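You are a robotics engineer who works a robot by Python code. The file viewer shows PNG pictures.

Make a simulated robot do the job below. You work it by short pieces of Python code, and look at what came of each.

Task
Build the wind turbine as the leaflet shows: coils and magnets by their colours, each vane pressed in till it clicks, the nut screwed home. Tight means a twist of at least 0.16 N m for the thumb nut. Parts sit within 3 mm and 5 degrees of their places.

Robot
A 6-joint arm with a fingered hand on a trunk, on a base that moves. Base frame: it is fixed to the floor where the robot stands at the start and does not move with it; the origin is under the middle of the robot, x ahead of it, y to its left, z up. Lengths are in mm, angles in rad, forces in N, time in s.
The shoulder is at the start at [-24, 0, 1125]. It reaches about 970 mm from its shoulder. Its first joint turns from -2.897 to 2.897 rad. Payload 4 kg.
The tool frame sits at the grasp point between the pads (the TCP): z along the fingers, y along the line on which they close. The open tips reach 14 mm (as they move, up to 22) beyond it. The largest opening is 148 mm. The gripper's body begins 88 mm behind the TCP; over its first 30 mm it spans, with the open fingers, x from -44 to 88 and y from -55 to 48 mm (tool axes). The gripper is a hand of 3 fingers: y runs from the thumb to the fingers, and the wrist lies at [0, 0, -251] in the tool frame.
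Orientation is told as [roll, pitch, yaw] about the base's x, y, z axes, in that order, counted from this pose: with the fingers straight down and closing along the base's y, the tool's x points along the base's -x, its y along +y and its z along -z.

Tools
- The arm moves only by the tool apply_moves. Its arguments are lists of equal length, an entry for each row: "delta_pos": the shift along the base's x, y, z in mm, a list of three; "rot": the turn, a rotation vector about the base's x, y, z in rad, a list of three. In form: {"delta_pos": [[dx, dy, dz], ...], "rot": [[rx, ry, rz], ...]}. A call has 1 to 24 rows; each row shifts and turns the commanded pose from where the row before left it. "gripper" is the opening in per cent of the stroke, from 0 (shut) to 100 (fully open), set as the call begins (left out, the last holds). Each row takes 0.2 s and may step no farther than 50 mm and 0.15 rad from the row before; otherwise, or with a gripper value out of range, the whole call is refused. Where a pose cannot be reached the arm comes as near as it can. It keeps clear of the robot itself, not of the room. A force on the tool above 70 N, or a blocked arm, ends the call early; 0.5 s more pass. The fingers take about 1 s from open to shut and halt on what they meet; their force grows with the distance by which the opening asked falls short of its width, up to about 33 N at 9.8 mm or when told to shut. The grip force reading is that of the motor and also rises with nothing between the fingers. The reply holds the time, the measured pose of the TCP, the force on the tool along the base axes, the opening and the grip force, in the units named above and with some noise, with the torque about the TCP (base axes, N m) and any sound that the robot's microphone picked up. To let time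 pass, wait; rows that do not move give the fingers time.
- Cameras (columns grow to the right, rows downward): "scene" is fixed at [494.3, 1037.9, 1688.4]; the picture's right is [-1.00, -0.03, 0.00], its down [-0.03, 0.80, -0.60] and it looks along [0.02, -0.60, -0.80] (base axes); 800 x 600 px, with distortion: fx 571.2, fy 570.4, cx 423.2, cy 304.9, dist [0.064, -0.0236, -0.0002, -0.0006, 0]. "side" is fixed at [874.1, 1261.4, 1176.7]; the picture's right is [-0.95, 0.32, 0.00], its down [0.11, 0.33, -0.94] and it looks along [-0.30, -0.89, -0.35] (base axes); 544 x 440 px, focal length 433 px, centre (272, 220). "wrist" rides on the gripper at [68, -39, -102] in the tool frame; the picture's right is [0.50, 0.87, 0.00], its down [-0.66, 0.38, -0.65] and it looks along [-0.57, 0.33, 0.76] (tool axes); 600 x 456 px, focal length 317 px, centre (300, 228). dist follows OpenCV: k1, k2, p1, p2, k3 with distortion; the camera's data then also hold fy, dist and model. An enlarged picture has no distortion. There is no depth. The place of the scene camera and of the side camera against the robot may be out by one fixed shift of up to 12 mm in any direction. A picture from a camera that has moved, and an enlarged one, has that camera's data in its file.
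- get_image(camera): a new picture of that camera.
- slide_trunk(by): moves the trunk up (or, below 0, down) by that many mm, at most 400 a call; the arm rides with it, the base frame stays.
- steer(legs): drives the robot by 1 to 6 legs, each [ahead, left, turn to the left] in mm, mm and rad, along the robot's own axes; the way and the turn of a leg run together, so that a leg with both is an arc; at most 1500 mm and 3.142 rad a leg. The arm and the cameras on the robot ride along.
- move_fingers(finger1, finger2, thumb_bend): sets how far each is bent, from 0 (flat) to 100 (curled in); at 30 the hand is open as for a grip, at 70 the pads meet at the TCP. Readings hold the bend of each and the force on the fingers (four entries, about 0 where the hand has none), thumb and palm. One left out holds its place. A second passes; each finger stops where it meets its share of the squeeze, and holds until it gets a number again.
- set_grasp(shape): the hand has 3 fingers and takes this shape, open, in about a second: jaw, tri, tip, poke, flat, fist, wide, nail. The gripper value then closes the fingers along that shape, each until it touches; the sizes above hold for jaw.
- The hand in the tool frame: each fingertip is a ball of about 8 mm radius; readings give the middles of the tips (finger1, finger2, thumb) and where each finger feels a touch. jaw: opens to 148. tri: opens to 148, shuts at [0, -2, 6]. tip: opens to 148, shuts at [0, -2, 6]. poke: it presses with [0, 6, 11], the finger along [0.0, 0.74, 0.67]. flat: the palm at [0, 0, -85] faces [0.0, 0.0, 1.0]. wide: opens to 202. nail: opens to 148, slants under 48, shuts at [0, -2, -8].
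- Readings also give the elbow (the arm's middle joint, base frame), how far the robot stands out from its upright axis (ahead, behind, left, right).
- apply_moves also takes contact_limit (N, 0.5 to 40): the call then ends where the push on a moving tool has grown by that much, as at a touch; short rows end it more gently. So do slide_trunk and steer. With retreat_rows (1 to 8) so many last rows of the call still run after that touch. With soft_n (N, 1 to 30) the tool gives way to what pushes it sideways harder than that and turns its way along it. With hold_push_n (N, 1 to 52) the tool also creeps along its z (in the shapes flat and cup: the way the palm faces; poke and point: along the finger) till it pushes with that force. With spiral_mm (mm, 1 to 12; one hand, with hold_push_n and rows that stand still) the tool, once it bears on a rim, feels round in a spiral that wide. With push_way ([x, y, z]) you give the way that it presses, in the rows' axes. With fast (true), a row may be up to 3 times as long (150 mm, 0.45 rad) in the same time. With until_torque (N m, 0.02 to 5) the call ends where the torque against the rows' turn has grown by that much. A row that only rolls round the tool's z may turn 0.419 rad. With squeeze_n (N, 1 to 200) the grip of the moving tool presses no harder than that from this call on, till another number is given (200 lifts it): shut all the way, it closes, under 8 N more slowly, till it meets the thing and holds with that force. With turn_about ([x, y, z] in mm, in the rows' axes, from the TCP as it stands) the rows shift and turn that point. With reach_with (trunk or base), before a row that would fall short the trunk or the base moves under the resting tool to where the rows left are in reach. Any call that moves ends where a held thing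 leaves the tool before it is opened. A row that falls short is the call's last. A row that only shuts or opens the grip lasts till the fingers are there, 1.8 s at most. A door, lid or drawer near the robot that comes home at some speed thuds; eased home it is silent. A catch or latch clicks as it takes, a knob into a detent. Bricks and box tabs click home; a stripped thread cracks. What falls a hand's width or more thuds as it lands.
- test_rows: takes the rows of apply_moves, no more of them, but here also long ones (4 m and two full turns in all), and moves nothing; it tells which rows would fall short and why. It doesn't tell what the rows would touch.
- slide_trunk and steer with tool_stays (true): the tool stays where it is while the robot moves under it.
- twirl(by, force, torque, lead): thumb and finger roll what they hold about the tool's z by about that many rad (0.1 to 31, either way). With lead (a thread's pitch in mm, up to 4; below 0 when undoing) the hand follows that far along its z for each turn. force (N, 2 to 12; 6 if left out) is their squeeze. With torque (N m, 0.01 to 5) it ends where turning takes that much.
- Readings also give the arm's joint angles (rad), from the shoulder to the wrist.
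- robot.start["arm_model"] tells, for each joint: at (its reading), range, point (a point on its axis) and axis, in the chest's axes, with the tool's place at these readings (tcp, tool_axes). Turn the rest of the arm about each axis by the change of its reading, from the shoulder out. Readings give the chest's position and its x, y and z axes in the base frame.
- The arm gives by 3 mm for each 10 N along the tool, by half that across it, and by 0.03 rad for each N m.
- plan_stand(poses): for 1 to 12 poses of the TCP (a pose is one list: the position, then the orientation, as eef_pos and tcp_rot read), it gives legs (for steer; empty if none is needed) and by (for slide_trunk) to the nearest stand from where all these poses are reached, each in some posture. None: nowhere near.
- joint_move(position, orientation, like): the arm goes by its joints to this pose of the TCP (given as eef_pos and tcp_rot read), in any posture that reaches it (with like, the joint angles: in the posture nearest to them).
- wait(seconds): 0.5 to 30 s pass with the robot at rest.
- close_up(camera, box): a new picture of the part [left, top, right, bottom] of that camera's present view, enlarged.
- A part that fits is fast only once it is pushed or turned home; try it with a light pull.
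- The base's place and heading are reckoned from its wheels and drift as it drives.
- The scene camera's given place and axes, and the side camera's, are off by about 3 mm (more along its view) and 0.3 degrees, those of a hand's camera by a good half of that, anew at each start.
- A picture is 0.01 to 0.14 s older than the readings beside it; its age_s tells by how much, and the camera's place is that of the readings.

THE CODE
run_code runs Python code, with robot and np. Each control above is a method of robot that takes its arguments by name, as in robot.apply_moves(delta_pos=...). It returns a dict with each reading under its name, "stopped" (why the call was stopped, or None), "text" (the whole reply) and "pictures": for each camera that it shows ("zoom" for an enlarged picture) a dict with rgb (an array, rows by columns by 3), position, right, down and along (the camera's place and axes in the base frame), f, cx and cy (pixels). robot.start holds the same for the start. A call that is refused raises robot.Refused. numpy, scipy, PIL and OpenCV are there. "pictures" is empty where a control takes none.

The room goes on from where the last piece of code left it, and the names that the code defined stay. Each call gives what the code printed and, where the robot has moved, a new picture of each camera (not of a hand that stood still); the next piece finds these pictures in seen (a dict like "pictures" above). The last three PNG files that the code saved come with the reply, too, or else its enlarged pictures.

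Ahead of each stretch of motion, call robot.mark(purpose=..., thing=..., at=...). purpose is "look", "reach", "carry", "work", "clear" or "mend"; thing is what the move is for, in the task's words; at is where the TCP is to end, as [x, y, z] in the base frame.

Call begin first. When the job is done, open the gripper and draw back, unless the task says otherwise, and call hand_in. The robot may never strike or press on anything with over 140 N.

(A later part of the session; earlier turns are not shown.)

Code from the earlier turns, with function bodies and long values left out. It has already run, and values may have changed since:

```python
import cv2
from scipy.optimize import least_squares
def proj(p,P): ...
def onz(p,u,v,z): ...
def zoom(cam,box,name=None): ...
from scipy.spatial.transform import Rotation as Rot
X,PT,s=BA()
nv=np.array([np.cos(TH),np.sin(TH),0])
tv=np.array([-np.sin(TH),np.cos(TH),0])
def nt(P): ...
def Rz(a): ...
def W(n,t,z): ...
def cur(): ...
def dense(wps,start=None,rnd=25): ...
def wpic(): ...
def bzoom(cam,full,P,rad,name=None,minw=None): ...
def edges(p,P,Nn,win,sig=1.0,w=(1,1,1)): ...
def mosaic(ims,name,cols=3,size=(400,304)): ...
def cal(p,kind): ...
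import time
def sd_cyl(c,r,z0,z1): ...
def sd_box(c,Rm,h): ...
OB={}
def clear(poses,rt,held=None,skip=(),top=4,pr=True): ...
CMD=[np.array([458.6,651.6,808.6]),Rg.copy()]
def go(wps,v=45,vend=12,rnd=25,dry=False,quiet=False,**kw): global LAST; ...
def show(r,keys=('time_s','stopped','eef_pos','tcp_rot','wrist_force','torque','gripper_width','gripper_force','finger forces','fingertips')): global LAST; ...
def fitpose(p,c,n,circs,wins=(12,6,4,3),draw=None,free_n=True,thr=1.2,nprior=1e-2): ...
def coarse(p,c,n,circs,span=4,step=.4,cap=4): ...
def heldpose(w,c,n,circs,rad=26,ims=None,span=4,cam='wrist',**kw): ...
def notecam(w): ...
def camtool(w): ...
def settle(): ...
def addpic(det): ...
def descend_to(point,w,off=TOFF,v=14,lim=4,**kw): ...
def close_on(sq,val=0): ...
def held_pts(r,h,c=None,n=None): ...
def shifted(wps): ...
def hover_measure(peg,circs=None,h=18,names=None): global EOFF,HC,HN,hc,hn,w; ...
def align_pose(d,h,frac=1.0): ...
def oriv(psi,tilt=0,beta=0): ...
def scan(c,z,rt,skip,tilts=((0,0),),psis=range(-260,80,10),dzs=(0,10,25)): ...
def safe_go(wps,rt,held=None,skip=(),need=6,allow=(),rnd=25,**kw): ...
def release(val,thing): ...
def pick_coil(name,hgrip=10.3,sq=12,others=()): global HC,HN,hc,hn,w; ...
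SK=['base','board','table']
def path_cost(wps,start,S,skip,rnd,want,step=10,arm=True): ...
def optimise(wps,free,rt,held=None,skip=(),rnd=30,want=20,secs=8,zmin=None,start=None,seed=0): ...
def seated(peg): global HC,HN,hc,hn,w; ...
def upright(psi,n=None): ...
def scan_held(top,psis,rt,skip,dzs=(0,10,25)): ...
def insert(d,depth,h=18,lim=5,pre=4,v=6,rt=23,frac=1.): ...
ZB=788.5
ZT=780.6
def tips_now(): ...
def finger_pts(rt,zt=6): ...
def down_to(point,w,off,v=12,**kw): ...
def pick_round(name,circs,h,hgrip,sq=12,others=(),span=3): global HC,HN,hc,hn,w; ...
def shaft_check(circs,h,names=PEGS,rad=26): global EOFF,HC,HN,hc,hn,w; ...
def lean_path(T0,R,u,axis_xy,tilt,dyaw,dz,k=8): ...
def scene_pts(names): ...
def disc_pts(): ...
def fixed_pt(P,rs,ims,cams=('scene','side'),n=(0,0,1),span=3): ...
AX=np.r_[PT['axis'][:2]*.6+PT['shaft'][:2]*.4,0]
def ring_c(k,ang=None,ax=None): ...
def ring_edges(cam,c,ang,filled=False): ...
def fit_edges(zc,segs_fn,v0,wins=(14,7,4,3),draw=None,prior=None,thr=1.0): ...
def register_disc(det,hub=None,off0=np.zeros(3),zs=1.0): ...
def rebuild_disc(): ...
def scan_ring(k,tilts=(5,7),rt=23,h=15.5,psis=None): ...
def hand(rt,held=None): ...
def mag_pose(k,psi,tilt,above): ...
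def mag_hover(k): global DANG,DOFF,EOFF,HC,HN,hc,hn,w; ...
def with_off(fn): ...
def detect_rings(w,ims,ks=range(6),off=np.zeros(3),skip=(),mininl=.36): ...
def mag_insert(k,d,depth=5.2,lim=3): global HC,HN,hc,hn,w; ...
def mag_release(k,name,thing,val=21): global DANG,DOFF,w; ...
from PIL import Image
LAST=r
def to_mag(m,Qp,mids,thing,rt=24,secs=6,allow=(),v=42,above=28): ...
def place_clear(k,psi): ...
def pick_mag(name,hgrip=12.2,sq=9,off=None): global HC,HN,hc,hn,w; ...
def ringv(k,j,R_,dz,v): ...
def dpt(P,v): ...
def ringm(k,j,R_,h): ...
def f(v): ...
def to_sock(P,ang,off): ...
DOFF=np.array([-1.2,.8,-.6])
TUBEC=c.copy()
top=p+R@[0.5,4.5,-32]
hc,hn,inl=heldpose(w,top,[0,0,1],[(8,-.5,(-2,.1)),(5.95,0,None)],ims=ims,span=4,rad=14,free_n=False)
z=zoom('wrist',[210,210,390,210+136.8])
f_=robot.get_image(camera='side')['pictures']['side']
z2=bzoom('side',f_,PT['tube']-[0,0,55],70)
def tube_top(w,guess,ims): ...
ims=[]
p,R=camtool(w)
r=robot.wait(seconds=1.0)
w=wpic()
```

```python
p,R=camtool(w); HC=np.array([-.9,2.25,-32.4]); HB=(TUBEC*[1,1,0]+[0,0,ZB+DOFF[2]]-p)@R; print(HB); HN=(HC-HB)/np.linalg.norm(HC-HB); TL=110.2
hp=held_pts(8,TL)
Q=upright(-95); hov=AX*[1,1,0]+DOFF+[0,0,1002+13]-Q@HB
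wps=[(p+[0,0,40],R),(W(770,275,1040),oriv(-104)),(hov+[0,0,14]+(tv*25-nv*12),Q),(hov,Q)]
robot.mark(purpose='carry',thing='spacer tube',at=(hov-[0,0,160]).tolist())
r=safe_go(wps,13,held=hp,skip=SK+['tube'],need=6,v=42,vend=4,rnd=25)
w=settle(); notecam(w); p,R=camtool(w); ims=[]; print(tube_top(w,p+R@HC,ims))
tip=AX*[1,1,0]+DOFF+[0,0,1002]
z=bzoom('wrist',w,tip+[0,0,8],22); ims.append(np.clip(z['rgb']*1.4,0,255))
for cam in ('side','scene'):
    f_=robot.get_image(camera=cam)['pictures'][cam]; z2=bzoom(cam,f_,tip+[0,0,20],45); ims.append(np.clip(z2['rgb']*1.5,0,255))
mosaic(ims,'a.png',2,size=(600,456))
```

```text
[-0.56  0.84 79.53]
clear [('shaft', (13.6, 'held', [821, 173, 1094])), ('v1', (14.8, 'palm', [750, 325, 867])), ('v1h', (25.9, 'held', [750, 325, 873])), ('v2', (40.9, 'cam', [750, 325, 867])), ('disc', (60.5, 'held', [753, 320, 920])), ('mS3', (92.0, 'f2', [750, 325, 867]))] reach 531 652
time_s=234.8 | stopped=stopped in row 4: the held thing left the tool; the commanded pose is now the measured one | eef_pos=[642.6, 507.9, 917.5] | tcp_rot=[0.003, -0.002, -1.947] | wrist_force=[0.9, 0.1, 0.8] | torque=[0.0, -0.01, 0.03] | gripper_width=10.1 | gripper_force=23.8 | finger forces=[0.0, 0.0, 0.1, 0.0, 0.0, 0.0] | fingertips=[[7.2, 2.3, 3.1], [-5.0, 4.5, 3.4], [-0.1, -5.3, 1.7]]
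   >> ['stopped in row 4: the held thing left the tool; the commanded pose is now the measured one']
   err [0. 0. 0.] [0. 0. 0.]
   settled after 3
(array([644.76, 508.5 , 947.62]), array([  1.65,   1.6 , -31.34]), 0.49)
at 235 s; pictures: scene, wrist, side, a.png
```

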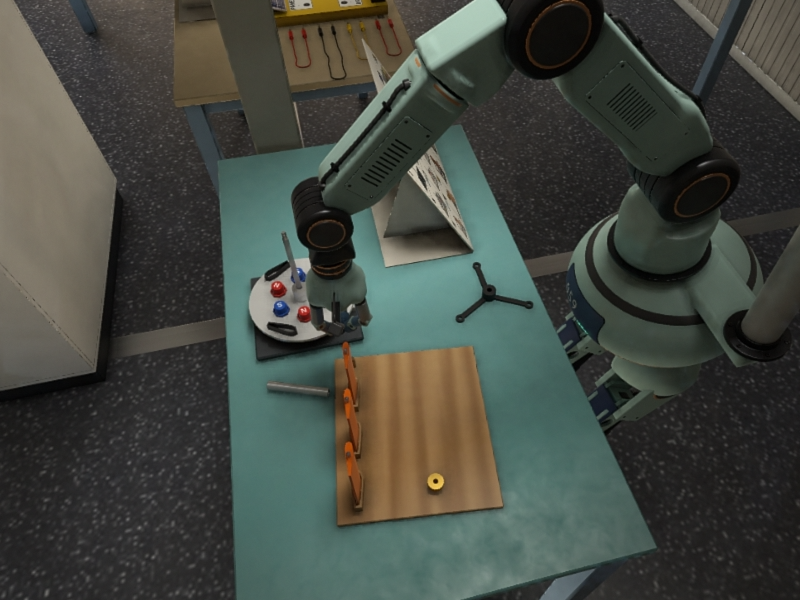

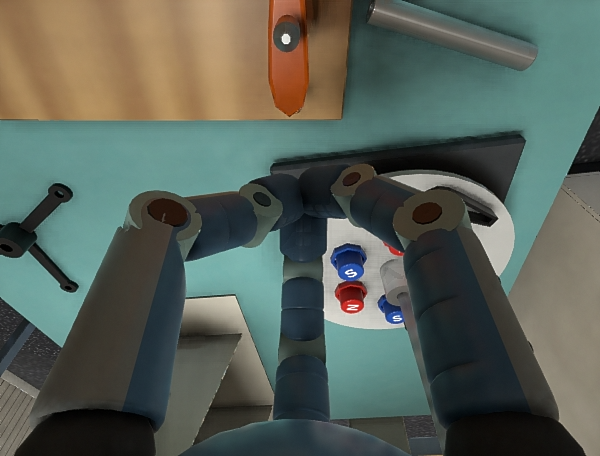

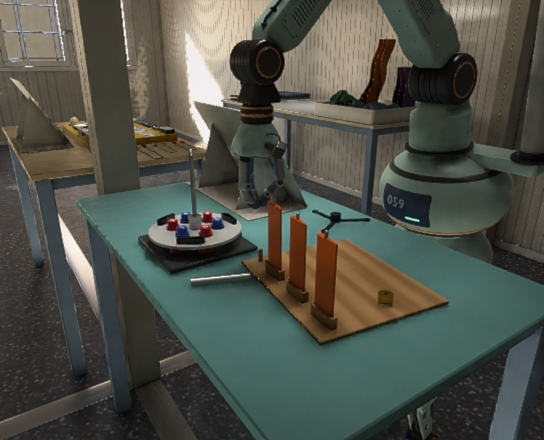

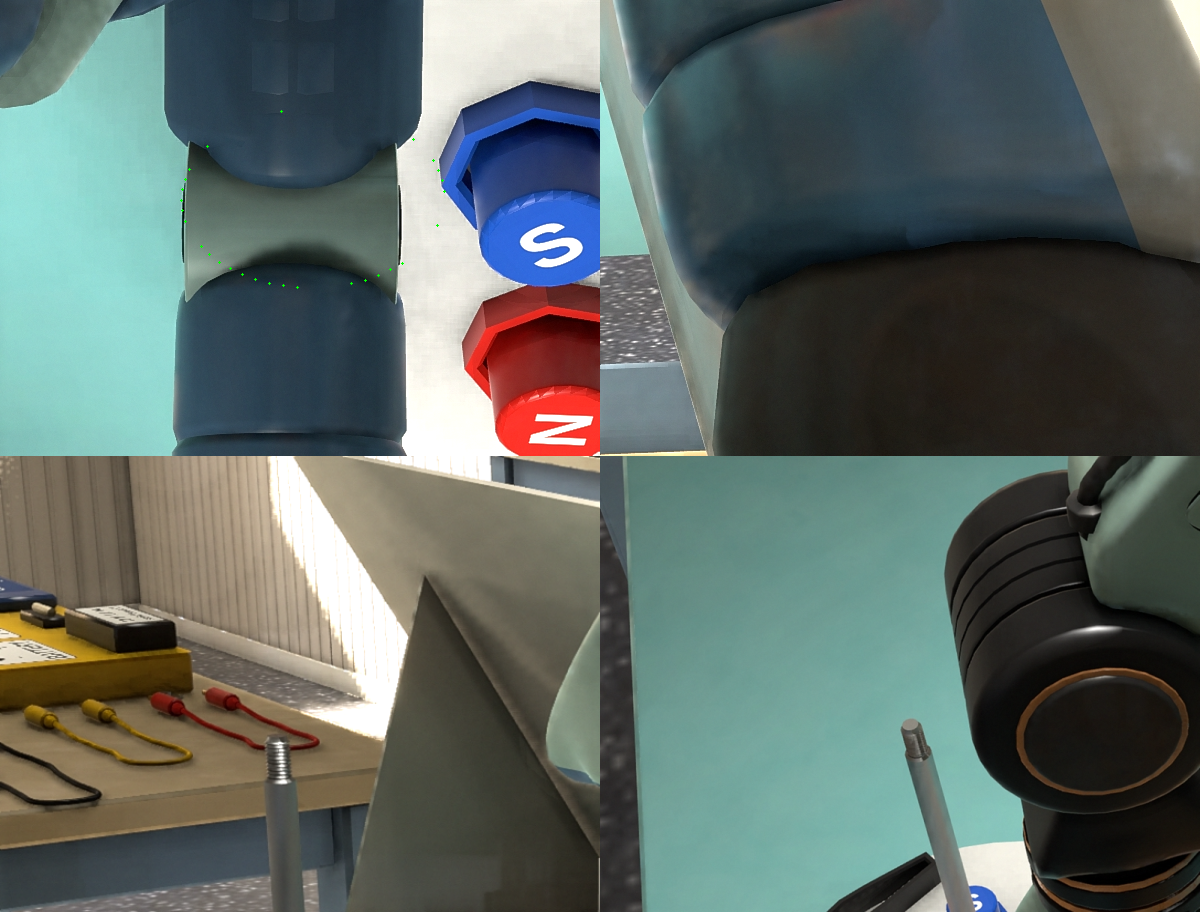

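```python
print(LAST['text'])
a=robot.get_image(camera='scene')['pictures']['scene']; time.sleep(.3); b=robot.get_image(camera='scene')['pictures']['scene']
Image.fromarray(cv2.resize(np.hstack([a['rgb'][300:600,200:400],b['rgb'][300:600,200:400]]),None,fx=2,fy=2,interpolation=cv2.INTER_CUBIC)).save('a.png')
```

```text
time_s: 234.8
eef_pos: [642.6, 507.9, 917.5]
tcp_rot: [0.003, -0.002, -1.947]
wrist_force: [0.9, 0.1, 0.8]
torque: [0.0, -0.01, 0.03]
gripper_width: 10.1
gripper_force: 23.8
shape: jaw
bend: [71.0, 72.0, 68.0]
finger forces: [0.0, 0.0, 0.1, 0.0, 0.0, 0.0]
fingertips: [[7.2, 2.3, 3.1], [-5.0, 4.5, 3.4], [-0.1, -5.3, 1.7]]
joint angles: [-0.009, 0.552, 0.0, 1.696, -0.005, 0.759, 0.67]
elbow: [386.8, 433.7, 1394.4]
joints allow a turn about the tool's z of: [2.269, -3.665]
trunk travel left (down, up): [-275.0, 42.0]
robot x, y, heading: [153.3, 364.1, 0.281]
stands out: [562.0, 278.0, 335.0, 260.0]
chest position: [102.0, 349.8, 1129.0]
chest axes: [[0.9525, 0.2742, -0.1324], [-0.2767, 0.961, -0.0002], [0.1271, 0.0368, 0.9912]]
stopped in row 4: the held thing left the tool; the commanded pose is now the measured one
at 235 s; pictures: a.png
```

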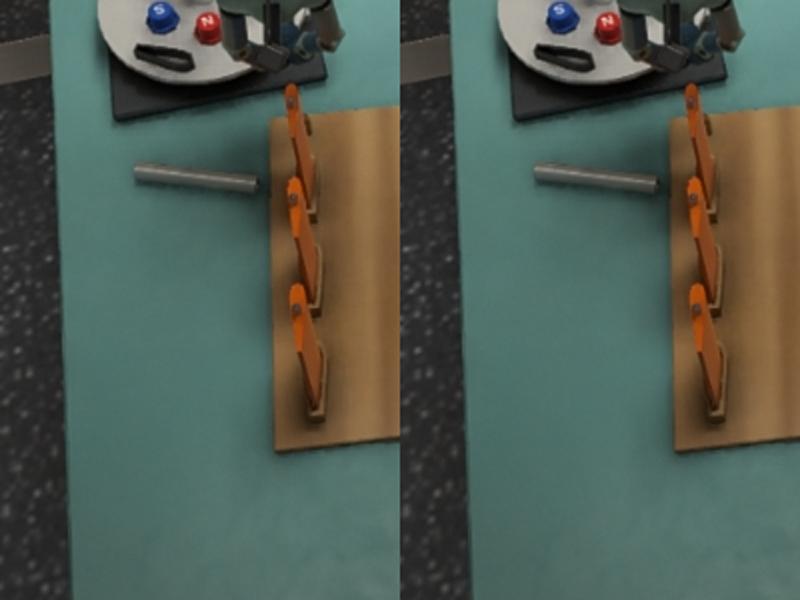

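```python
w=wpic(); ims=[]; ZZ={}
c0=W(850,355,ZT+8)
for cam in ('wrist','scene','side'):
    f_=robot.get_image(camera=cam)['pictures'][cam]; z=bzoom(cam,f_,c0,58); ZZ[cam]=cal(z,cam); ims.append(cv2.resize(np.clip(z['rgb']*1.4,0,255).astype(np.uint8),(600,456))); print(cam,z['rgb'].shape)
f_=robot.get_image(camera='side')['pictures']['side']; z=bzoom('side',f_,TUBEC*[1,1,0]+[0,0,ZB+12],30); ZZ['peg']=cal(z,'side'); ims.append(np.clip(z['rgb']*1.4,0,255))
mosaic(ims,'a.png',2,size=(600,456))
print(robot.start['arm_model'])
```

```text
wrist (456, 600, 3)
scene (602, 800, 3)
side (440, 544, 3)
{'at': [-1.46887, 0.21153, 0.0, 1.95704, -0.16109, 0.96569, -0.01065], 'range': [[-2.86234, 2.86234], [-1.46608, 2.05949], [0.0, 0.0], [0.03491, 2.56563], [-2.86234, 2.86234], [-2.00713, 2.00713], [-3.00197, 3.00197]], 'point': [[30.0, 0.0, -167.5], [30.0, 0.0, 0.0], [32.4, 23.5, 109.8], [41.8, 115.2, 358.1], [53.3, 227.4, 327.3], [73.0, 420.7, 195.0], [82.3, 420.7, 125.6]], 'axis': [[0.0, 0.0, -1.0], [-0.9948, 0.1018, 0.0], [0.0, 0.0, 0.0], [-0.9948, 0.1018, 0.0], [0.0841, 0.8223, -0.5627], [-0.9911, 0.0107, -0.1326], [0.1326, -0.0001, -0.9912]], 'slides': [False, False, False, False, False, False, False], 'tcp': [106.3, 420.6, -53.4], 'tool_axes': [[-0.9912, 0.0, -0.1326], [0.0, 1.0, -0.0001], [0.1326, -0.0001, -0.9912]]}
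at 235 s; pictures: a.png
```

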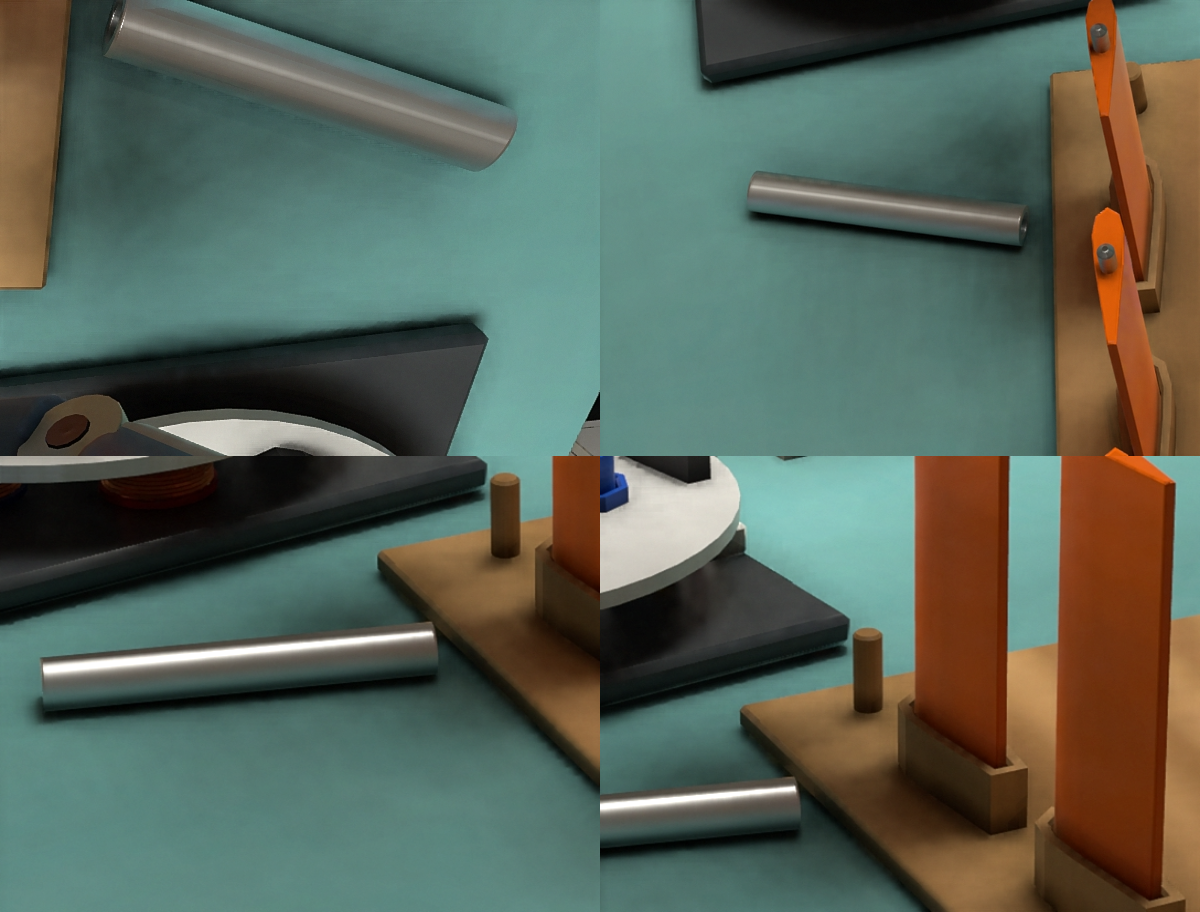

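```python
def cyl_segs(cam,A,B,r,rng=((.03,.97),),ends=(0,1),N=24):
    u=(B-A); L=np.linalg.norm(u); u=u/L; e=cam-A; e=e-u*(e@u); D=np.linalg.norm(e); e/=D; s_=np.cross(u,e); ca=r/D; sa=np.sqrt(1-ca*ca); out=[]
    for sg in (1,-1):
        for a,b in rng: out.append(A+r*(ca*e+sg*sa*s_)+np.linspace(a,b,N)[:,None]*L*u)
    for i in ends:
        E=(A,B)[i]; o=(-u,u)[i]; vis=(cam-E)@o>0; th=np.radians(np.linspace(-60,60,14))[:,None]
        out.append(E-o*.3+(r-.2)*((-e if vis else e)*np.cos(th)+s_*np.sin(th)))
    return out
def multi_fit(zs,segs_fn,v0,wins=(14,7,4,3),draws=None,prior=None,thr=.8,wts=None):
    v=np.array(v0,float); wts=wts or [1]*len(zs)
    for win in wins:
        E=[[edges(z,S_,None,win) for S_ in segs_fn(v,i)] for i,z in enumerate(zs)]
        def f(x): return np.r_[np.concatenate([((proj(z,S_)-e)*nn).sum(1)*(g>thr)*wts[i] for i,z in enumerate(zs) for S_,(e,nn,g) in zip(segs_fn(x,i),E[i])]),(x-v0)*(1e-2 if prior is None else np.array(prior))]
        v=least_squares(f,v,loss='cauchy',f_scale=max(win/5,.6)).x
    res=f(v)[:-len(v)]; inl=float(np.mean((np.abs(res)<1.3)&(res!=0)))
    if draws is not None:
        for i,z in enumerate(zs):
            d=np.clip(z['rgb']*1.4,0,255).astype(np.uint8)
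            for S_ in segs_fn(v,i):
                for u_,v_ in proj(z,S_): cv2.circle(d,(int(u_),int(v_)),1,(0,255,0),-1)
            draws.append(d)
    return v,round(inl,2)
zc=ZZ['scene']; A0=onz(zc,(1023-600)*800/600,226*602/456,ZT+8); B0=onz(zc,(753-600)*800/600,191*602/456,ZT+8); print(nt(A0),nt(B0),np.linalg.norm(B0-A0))
ims=[]
for cam in ('scene','side','wrist'):
    z=ZZ[cam]; zz=ZT+8+(DOFF[2] if cam=='wrist' else 0)
    v,inl=multi_fit([z],lambda x,i:cyl_segs(z['position'],np.r_[x[:2],zz],np.r_[x[2:],zz],8),np.r_[A0[:2],B0[:2]],wins=(12,6,3),draws=ims); print(cam,v,np.hypot(*(v[2:]-v[:2])),np.degrees(np.arctan2(v[3]-v[1],v[2]-v[0])),inl)
    if cam=='scene': TA,TB=np.r_[v[:2],ZT+8],np.r_[v[2:],ZT+8]
mosaic(ims,'a.png',3)
print([n for n in ('fk','ik','forearm','FK','IK') if n in globals()])
```

```text
[803.71 367.56 788.6 ] [906.38 327.36 788.6 ] 110.26547332158069
scene [680.24 566.68 787.28 555.47] 107.62979898001315 -5.980670549936377 0.83
side [677.22 567.23 787.33 555.39] 110.7461490132481 -6.137033677631214 0.89
wrist [679.79 567.07 787.08 555.7 ] 107.89363782955644 -6.048427759954961 0.71
['fk', 'forearm']
at 235 s; pictures: a.png
```

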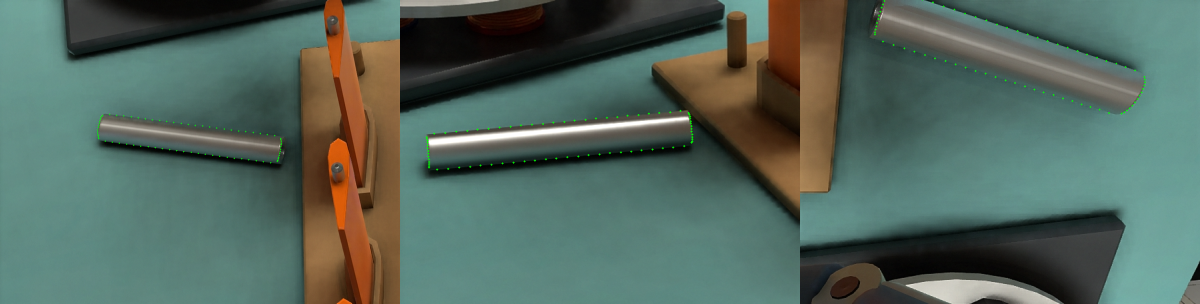

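```python
TA=np.array([677.6,567.1,ZT+8]); TB=np.array([787.2,555.5,ZT+8]); TU=(TB-TA)/np.linalg.norm(TB-TA); TANG=np.degrees(np.arctan2(TU[1],TU[0]))
AM=robot.start['arm_model']
def fk2(q):
    Rr=np.array(AM['tool_axes']).T; u,_,vt=np.linalg.svd(Rr); Rr=u@vt; p=np.array(AM['tcp'],float)
    for j in (6,5,4,3,1,0):
        a=np.array(AM['axis'][j]); a=a/np.linalg.norm(a); Rj=Rot.from_rotvec(a*(q[j]-AM['at'][j])).as_matrix(); o=np.array(AM['point'][j]); p=o+Rj@(p-o); Rr=Rj@Rr
    C=np.array(LAST['chest axes']).T; u,_,vt=np.linalg.svd(C); C=u@vt
    return np.array(LAST['chest position'])+C@p,C@Rr
def ik2(p,R,q0):
    idx=[0,1,3,4,5,6]
    def f(x):
        q=np.zeros(7); q[idx]=x; pp,RR=fk2(q); return np.r_[pp-p,Rot.from_matrix(RR@R.T).as_rotvec()*300,(x-q0[idx])*.5]
    q=np.zeros(7); s=least_squares(f,q0[idx],method='lm'); q[idx]=s.x; return q,np.linalg.norm(s.fun[:6])
def jpath(wps,start=None,q0=None,rnd=25,step=25,pr=True):
    Ps,Qs=dense(wps,start,rnd); q=np.array(LAST['joint angles']) if q0 is None else q0; out=[]
    for i in np.unique(np.r_[np.arange(0,len(Ps),step),len(Ps)-1]):
        q,e=ik2(Ps[i],Rot.from_quat(Qs[i]).as_matrix(),q); out.append(np.r_[q,e])
    out=np.array(out)
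    if pr: print('min',out.min(0).round(2),'max',out.max(0).round(2),'maxstep',np.abs(np.diff(out[:,:7],axis=0)).max(0).round(2),'end',out[-1].round(2))
    return out
print(fk2(np.array(LAST['joint angles']))[0],cur()[0])
def horiz(g):
    z_=np.array([np.cos(np.radians(g)),np.sin(np.radians(g)),0]); x_=np.array([0,0,1.]); return np.stack([x_,np.cross(z_,x_),z_],1)
Qg=oriv(TANG-180); G=TA+TU*64; pg=G-Qg@[0,-4.7,6]; print(nt(pg),Qg[:,0])
q0=jpath([(pg,Qg)])[-1,:7]
for g in (-50,-35,-25,-6,2.5,25,40):
    Qh=horiz(g); top=AX*[1,1,0]+[0,0,1015]-Qh@[-64,-4.7,6]
    wps=[(pg+[0,0,60],Qg),(top+[0,0,10],Qh),(top-[0,0,160],Qh)]
    print(g); jpath(wps,start=(pg,Qg),q0=q0); clear([(top-[0,0,dz],Qh) for dz in (0,80,160)],24,skip=['shaft','tube'],top=5)
```

```text
[641.17 509.31 916.27] [642.6 507.9 917.5]
[861.42 339.78 794.6 ] [ 0.99 -0.11  0.  ]
min [-0.03  0.55  0.    1.15 -0.01  0.76  0.67  0.  ] max [-0.01  1.01  0.    1.69 -0.01  0.85  1.99  0.  ] maxstep [0.   0.03 0.   0.04 0.   0.01 0.08] end [-0.03  1.01  0.    1.15 -0.01  0.85  1.99  0.  ]
-50
min [-0.2   0.55  0.    1.15 -1.82  0.62  1.99  0.  ] max [-0.03  1.04  0.    1.85 -0.01  1.51  4.41  0.  ] maxstep [0.01 0.06 0.   0.08 0.14 0.07 0.16] end [-0.16  1.04  0.    1.67 -1.82  1.51  4.41  0.  ]
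clear [('v1', (-24.9, 'housing', [817, 174, 919])), ('v2', (4.2, 'wrist', [817, 174, 919])), ('mS3', (15.3, 'f2', [817, 174, 919])), ('hub', (27.1, 'f2', [817, 174, 919])), ('ring1', (29.3, 'f2', [817, 174, 919]))] reach 502 541
-35
min [-0.14  0.48  0.    1.15 -2.14  0.5   1.99  0.  ] max [-0.03  1.01  0.    2.05 -0.01  1.51  4.59  0.  ] maxstep [0.01 0.06 0.   0.09 0.19 0.08 0.2 ] end [-0.11  0.98  0.    1.89 -2.14  1.51  4.59  0.  ]
clear [('mS3', (15.7, 'f2', [816, 172, 919])), ('sock1', (26.1, 'f2', [816, 172, 919])), ('hub', (27.1, 'f2', [816, 172, 919])), ('v1', (27.5, 'housing', [816, 172, 919])), ('ring1', (29.3, 'f2', [816, 172, 919]))] reach 441 485
-25
min [-0.09  0.44  0.    1.15 -2.39  0.41  1.99  0.  ] max [-0.03  1.01  0.    2.16 -0.01  1.54  4.68  0.  ] maxstep [0.01 0.07 0.   0.09 0.24 0.09 0.24] end [-0.04  0.96  0.    2.   -2.39  1.54  4.68  0.  ]
clear [('mS3', (17.7, 'f2', [816, 170, 919])), ('sock1', (25.1, 'f2', [816, 170, 919])), ('mN1', (25.7, 'f2', [816, 170, 919])), ('hub', (27.1, 'f2', [816, 170, 919])), ('ring1', (30.0, 'f2', [816, 170, 919]))] reach 407 454
-6
min [-0.03  0.39  0.    1.15 -2.9   0.24  1.99  0.  ] max [ 0.15  1.01  0.    2.29 -0.01  1.62  4.75  0.01] maxstep [0.02 0.07 0.   0.1  0.43 0.1  0.42] end [ 0.14  0.95  0.    2.12 -2.9   1.62  4.75  0.  ]
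clear [('mN1', (17.3, 'f2', [816, 168, 919])), ('sock1', (25.2, 'f2', [816, 168, 919])), ('mS3', (26.6, 'f2', [816, 168, 919])), ('hub', (27.1, 'f2', [816, 168, 919])), ('ring2', (29.8, 'f2', [816, 168, 919]))] reach 368 420
2.5
min [-0.03  0.38  0.    1.15 -3.16  0.16  1.99  0.  ] max [ 0.25  1.01  0.    2.3  -0.01  1.64  4.75  0.01] maxstep [0.03 0.07 0.   0.11 0.62 0.11 0.61] end [ 0.24  0.96  0.    2.13 -3.14  1.64  4.74  0.  ]
clear [('mN1', (15.7, 'f2', [817, 167, 919])), ('sock1', (25.9, 'f2', [817, 167, 919])), ('hub', (27.1, 'f2', [817, 167, 919])), ('ring2', (29.3, 'f2', [817, 167, 919])), ('mS3', (31.8, 'f2', [817, 167, 919]))] reach 365 417
25
min [-0.03  0.4   0.    1.15 -0.04  0.05 -1.5   0.  ] max [0.5  1.01 0.   2.21 2.69 1.58 1.99 0.09] maxstep [0.03 0.07 0.   0.11 1.33 0.11 1.37] end [ 0.48  0.98  0.    2.02  2.51  1.58 -1.5   0.  ]
clear [('leaf', (-49.2, 'wrist', [819, 164, 999])), ('leafback', (5.3, 'wrist', [819, 164, 999])), ('mN1', (15.7, 'f2', [819, 164, 919])), ('hub', (27.1, 'f2', [819, 164, 919])), ('ring2', (29.3, 'f2', [819, 164, 919]))] reach 401 448
40
min [-0.03  0.43  0.    1.15 -0.01  0.17 -1.39  0.  ] max [0.6  1.01 0.   2.11 2.25 1.54 1.99 0.01] maxstep [0.04 0.06 0.   0.1  0.54 0.11 0.58] end [ 0.58  1.01  0.    1.85  2.15  1.54 -1.39  0.  ]
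clear [('leafback', (-58.4, 'wrist', [820, 163, 919])), ('leaf', (-55.2, 'wrist', [820, 163, 999])), ('mN1', (19.5, 'f2', [820, 163, 919])), ('mS2', (23.0, 'f2', [820, 163, 919])), ('hub', (27.1, 'f2', [820, 163, 919]))] reach 451 494
at 235 s; pictures: none, as the robot has not moved
```

```python
OB['tube']=sd_box((TA+TB)/2,Rz(TANG),[55,8,8]); OB['peg']=sd_cyl(TUBEC,5,ZB,ZB+26)
p,R=camtool(wpic())
G=TA+TU*64+DOFF*[0,0,1]; hov=G-Qg@[0,-6.5,6]+[0,0,26]
wps=[(W(800,312,915),oriv(-122)),(hov+[0,0,35],oriv(-178)),(hov,Qg)]
wps=optimise(wps,[0,1],30,skip=SK+['tube'],secs=4,zmin=850)
robot.mark(purpose='mend',thing='spacer tube',at=(hov-[0,0,26]).tolist())
r=safe_go(wps,30,skip=SK,need=5,v=36,vend=5,gripper=30,rnd=22)
w=settle(); notecam(w); p,R=camtool(w); ims=[]
z=cal(bzoom('wrist',w,G,60),'wrist'); zz=ZT+8+DOFF[2]
v,inl=multi_fit([z],lambda x,i:cyl_segs(z['position'],np.r_[x[:2],zz],np.r_[x[2:],zz],8,ends=(1,)),np.r_[TA[:2],TB[:2]],wins=(12,6,3),draws=ims,prior=[.3]*4); print(v,inl,np.degrees(np.arctan2(v[3]-v[1],v[2]-v[0])))
print((np.r_[v[:2],zz]-p)@R,(np.r_[v[2:],zz]-p)@R); mosaic(ims,'a.png',1,size=(900,684))
```

```text
opt 64 1875 -> 356 [[810, 287, 912, -128], [843, 323, 852, -144], [861, 338, 820, 174]]
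clear [('tube', (13.5, 'f2', [861, 338, 820])), ('v1', (17.7, 'th', [772, 309, 915])), ('disc', (27.5, 'f2', [843, 322, 853])), ('sock0', (32.7, 'f2', [840, 319, 858])), ('mN3', (51.4, 'f2', [828, 306, 880])), ('ring0', (55.1, 'f2', [834, 313, 869]))] reach 535 643
time_s=238.6 | stopped=None | eef_pos=[737.8, 555.4, 821.2] | tcp_rot=[0.001, -0.002, 3.034] | wrist_force=[0.3, -0.1, 0.1] | torque=[0.02, 0.04, -0.01] | gripper_width=44.7 | gripper_force=0.0 | finger forces=[0.0, 0.0, 0.0, 0.1, 0.0, 0.0] | fingertips=[[25.7, 15.2, 5.4], [-25.4, 15.0, 5.9], [0.4, -30.1, 5.9]]
   err [-2.64  1.07 -0.02] [-0.04  0.12 -0.12]
[677.61 567.17 786.39 555.66] 0.98 -6.039733222872111
[-62.26  -5.97  33.21] [47.12 -6.35 33.18]
at 239 s; pictures: scene, wrist, side, a.png
```

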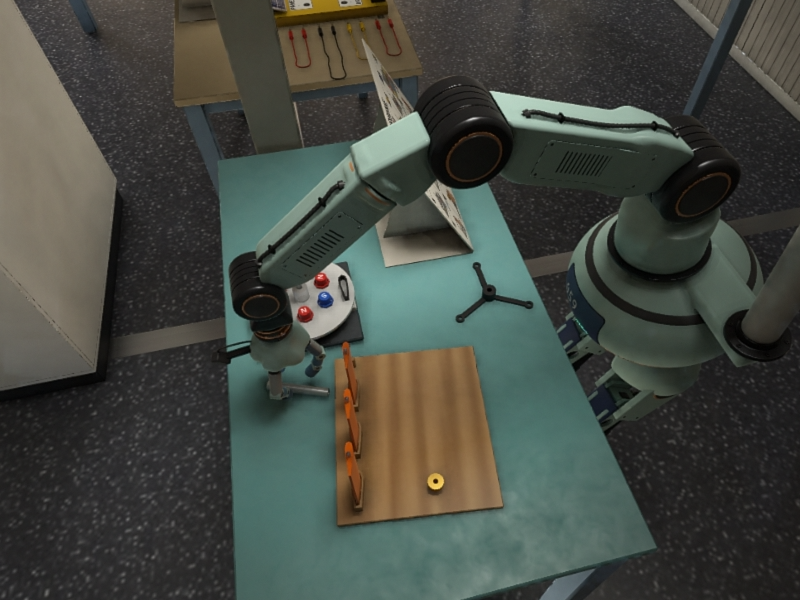

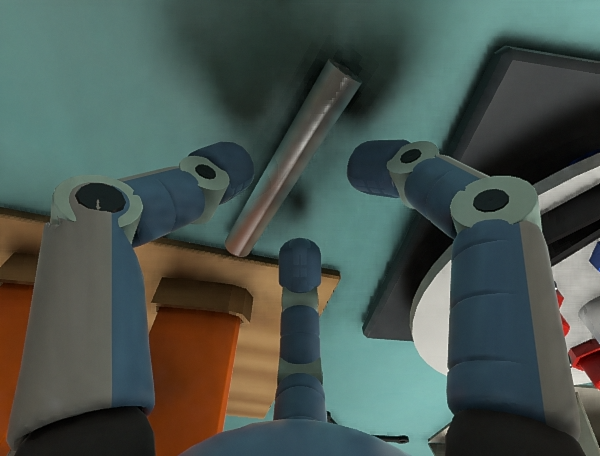

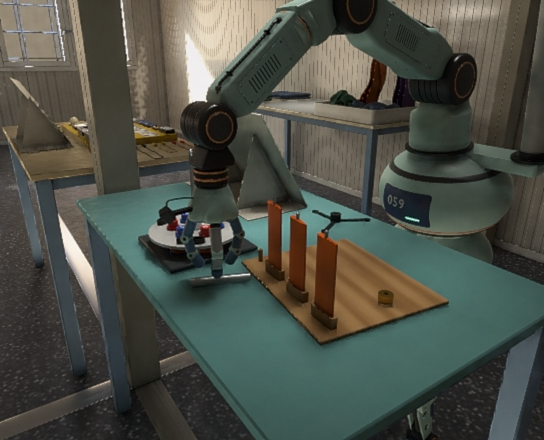

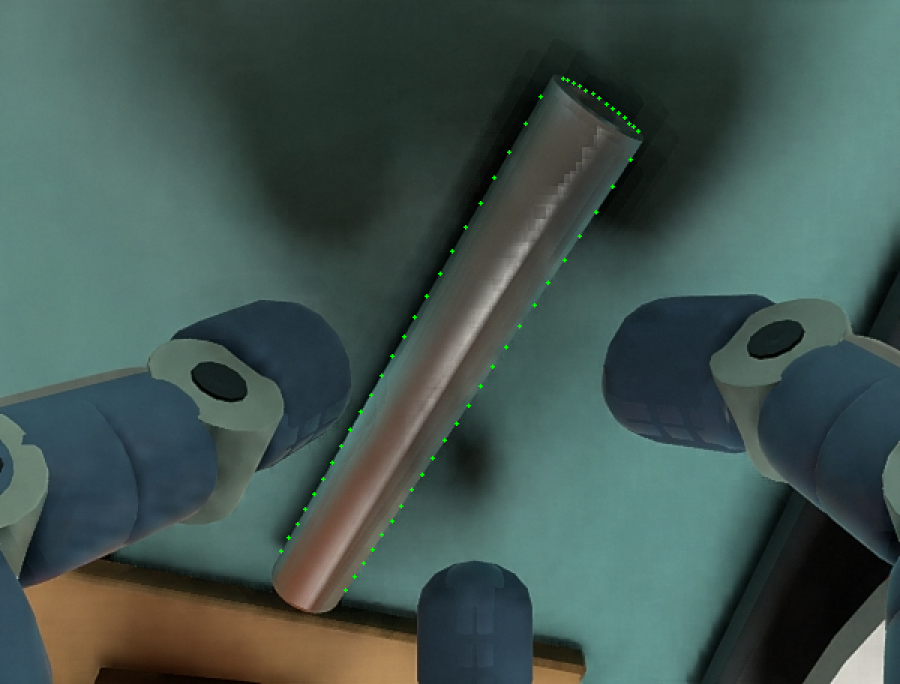

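```python
q=CMD[0]+R@[0,-.5,0]; Q=CMD[1]
r=go([(q-[0,0,20],Q)],v=12,vend=5,rnd=0,quiet=True)
r=go([(q-[0,0,29],Q)],v=3,vend=3,rnd=0,contact_limit=1.5)
r=close_on(8)
def tube_in_hand(w,A,B,ims,rad=62,wins=(14,7,4,3),rng=((.03,.33),(.72,.97)),ends=(0,1)):
    p,R=camtool(w); z=cal(bzoom('wrist',w,p+R@((A+B)/2),rad),'wrist')
    def AB(x):
        a=A+[x[0],x[1],x[2]]; b=B+[x[0],x[3],x[4]]; return a,a+(b-a)/np.linalg.norm(b-a)*110
    v,inl=multi_fit([z],lambda x,i:cyl_segs(z['position'],*[p+R@k_ for k_ in AB(x)],8,rng=rng,ends=ends,N=14),np.zeros(5),wins=wins,draws=ims,prior=[.1]*5)
    a,b=AB(v); print('tube in hand',a,b,inl); return a,b
w=wpic(); ims=[]; HA,HBt=tube_in_hand(w,np.array([-62.5,-4.5,6]),np.array([47.5,-4.5,6]),ims)
f_=robot.get_image(camera='side')['pictures']['side']; z2=bzoom('side',f_,G+[0,0,10],45); ims.append(np.clip(z2['rgb']*1.5,0,255))
mosaic(ims,'a.png',2,size=(600,456))
```

```text
time_s=240.8 | stopped=stopped in row 4: the force on the tool changed by as much as was asked; the commanded pose now lies on the row's line, as far along as the tool got | eef_pos=[739.1, 554.4, 795.6] | tcp_rot=[0.001, 0.0, 3.034] | wrist_force=[0.1, 0.3, 0.5] | torque=[-0.04, -0.05, -0.02] | gripper_width=44.8 | gripper_force=0.1 | finger forces=[0.4, 0.0, 0.0, 0.0, 0.0, 0.0] | fingertips=[[25.7, 15.2, 5.4], [-25.4, 15.0, 5.9], [0.4, -30.1, 5.9]]
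   >> ['touch: [[25.2, 14.1, 14.0], -, -]', "stopped in row 4: the force on the tool changed by as much as was asked; the commanded pose now lies on the row's line, as far along as the tool got"]
   err [0. 0. 0.] [0. 0. 0.]
time_s=243.3 | stopped=None | eef_pos=[738.8, 555.3, 795.7] | tcp_rot=[0.0, -0.002, 3.034] | wrist_force=[-0.5, 0.3, 2.1] | torque=[0.05, -0.01, -0.03] | gripper_width=13.5 | gripper_force=8.4 | finger forces=[6.8, 7.9, 0.2, 0.0, 8.4, 0.0] | fingertips=[[6.4, 4.6, 5.1], [-4.6, 6.1, 5.0], [0.1, -21.5, 5.6]]
   >> ['mean force: [-0.44, -0.28, 3.25]', 'touch: [[4.5, 1.7, 6.6], [-2.9, 1.7, 6.0], [0.0, -15.9, 7.8]]']
tube in hand [-60.07  -7.33   5.04] [ 48.74 -12.15 -10.35] 0.73
at 243 s; pictures: scene, wrist, side, a.png
```

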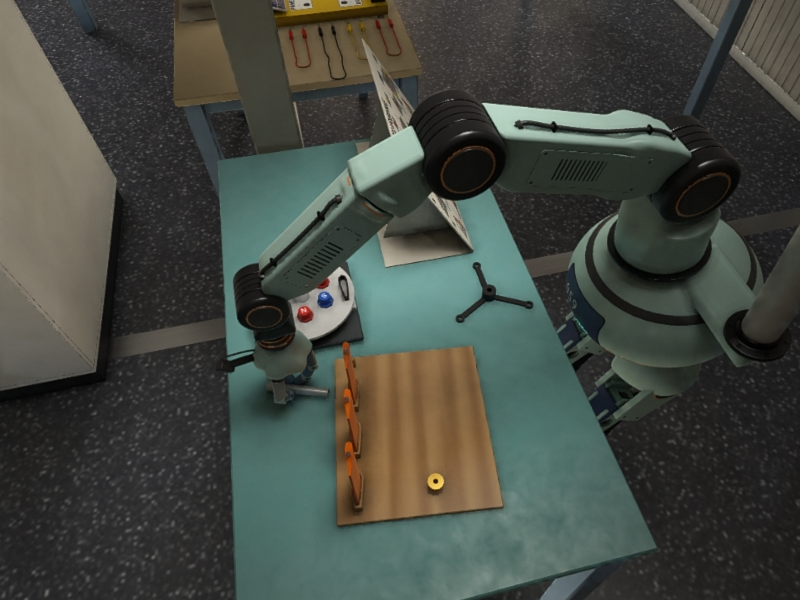

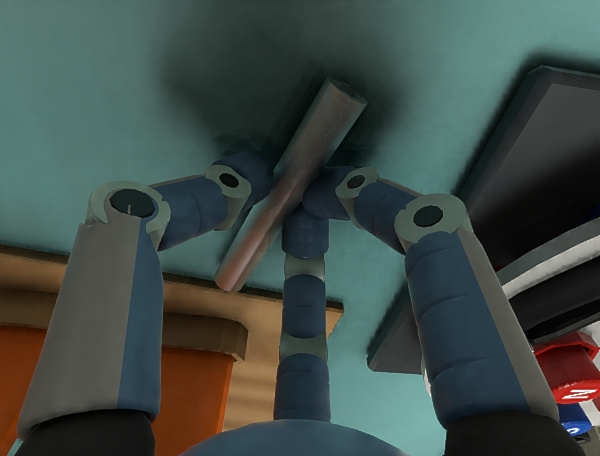

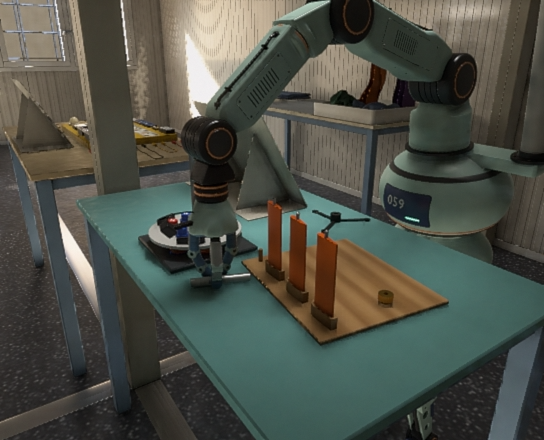

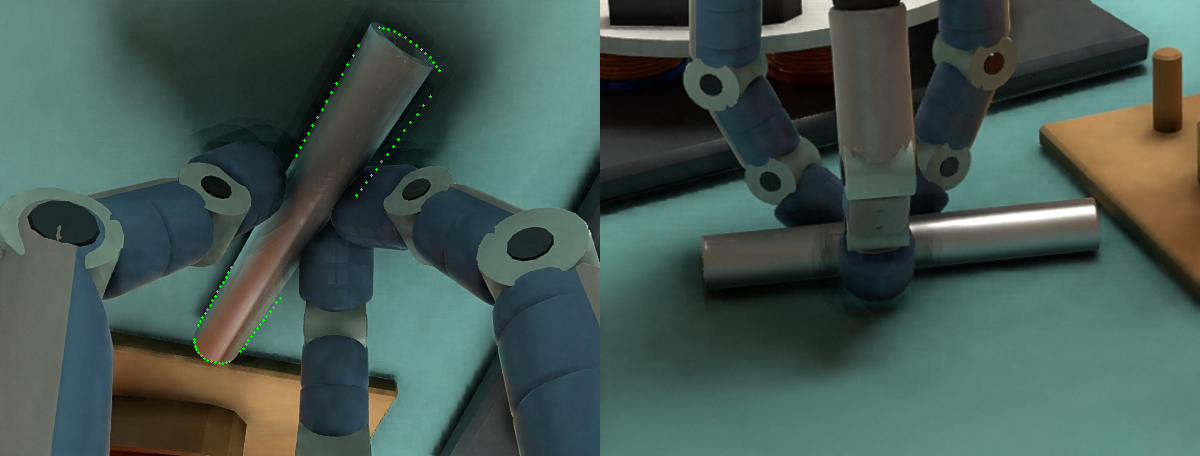

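```python
r=go([(CMD[0]+[0,0,14],CMD[1])],v=6,vend=5,rnd=0)
w=settle(); ims=[]; p,R=camtool(w)
HA,HBt=tube_in_hand(w,np.array([-61.5,-7.5,6]),np.array([48.5,-7.5,6]),ims,wins=(8,5,3))
f_=robot.get_image(camera='side')['pictures']['side']; z2=bzoom('side',f_,G+[0,0,20],45); ims.append(np.clip(z2['rgb']*1.5,0,255))
mosaic(ims,'a.png',2,size=(600,456))
```

```text
time_s=244.3 | stopped=None | eef_pos=[738.8, 554.1, 809.0] | tcp_rot=[0.001, -0.002, 3.034] | wrist_force=[-0.1, -0.7, 0.0] | torque=[0.01, -0.01, -0.04] | gripper_width=13.5 | gripper_force=8.7 | finger forces=[0.0, 8.4, 0.0, 0.0, 7.8, 0.1] | fingertips=[[6.4, 4.6, 5.1], [-4.8, 4.7, 4.9], [0.1, -21.5, 5.6]]
   >> ['touch: [-, [-1.7, 1.6, 6.4], [0.4, -16.4, 7.8]]']
   err [-0.3 -0.3 -0.6] [ 0.01  0.11 -0.  ]
tube in hand [-63.23  -7.07   9.18] [46.74 -8.27  6.96] 0.98
at 244 s; pictures: scene, wrist, side, a.png
```

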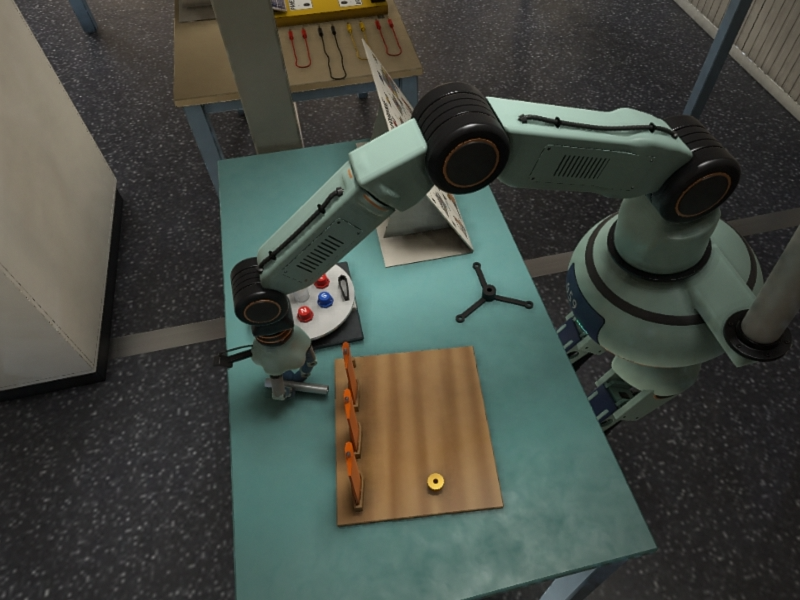

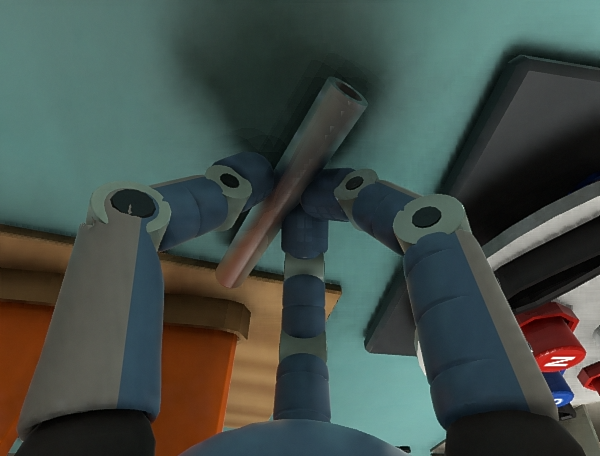

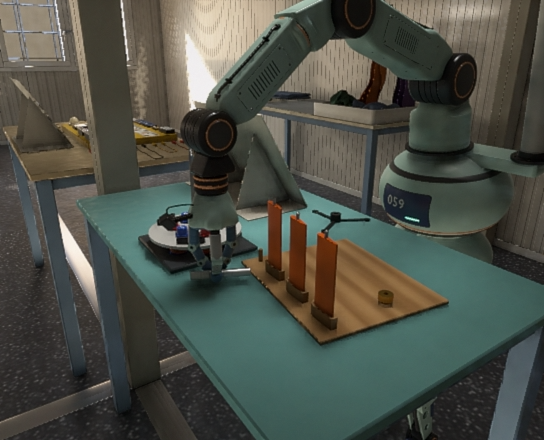

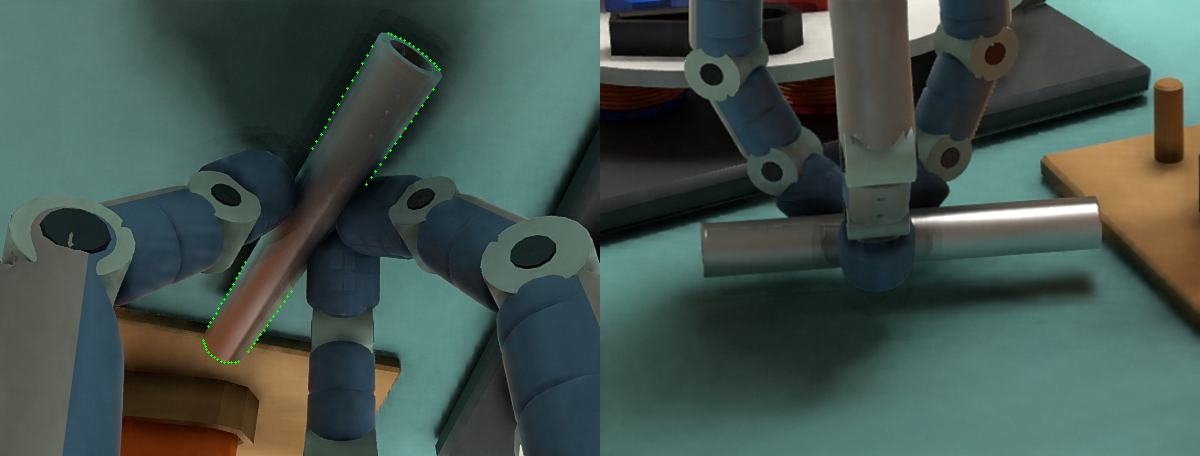

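```python
r=robot.wait(seconds=1.0); show(r); print(r['bend'])
w=settle(); ims=[]; HA2,HB2=tube_in_hand(w,HA,HBt,ims,wins=(8,5,3))
z=zoom('wrist',[220,120,390,120+129.2]); ims.append(np.clip(z['rgb']*2.2,0,255))
mosaic(ims,'a.png',2,size=(600,456))
```

```text
time_s=245.3 | stopped=None | eef_pos=[738.8, 554.4, 809.1] | tcp_rot=[0.001, -0.002, 3.034] | wrist_force=[-0.7, 0.3, -0.4] | torque=[0.0, -0.01, 0.03] | gripper_width=13.5 | gripper_force=8.5 | finger forces=[0.1, 8.5, 0.0, 0.0, 7.7, 0.0] | fingertips=[[6.4, 4.6, 5.1], [-4.8, 4.7, 4.9], [0.1, -21.5, 5.6]]
   >> ['mean force: [0.19, 0.16, -0.21]', 'touch: [-, [-2.9, 1.9, 6.2], [0.2, -16.0, 8.2]]']
[70.0, 70.0, 64.0]
tube in hand [-63.25  -7.05   9.2 ] [46.73 -8.22  7.05] 0.99
at 245 s; pictures: scene, wrist, side, a.png
```

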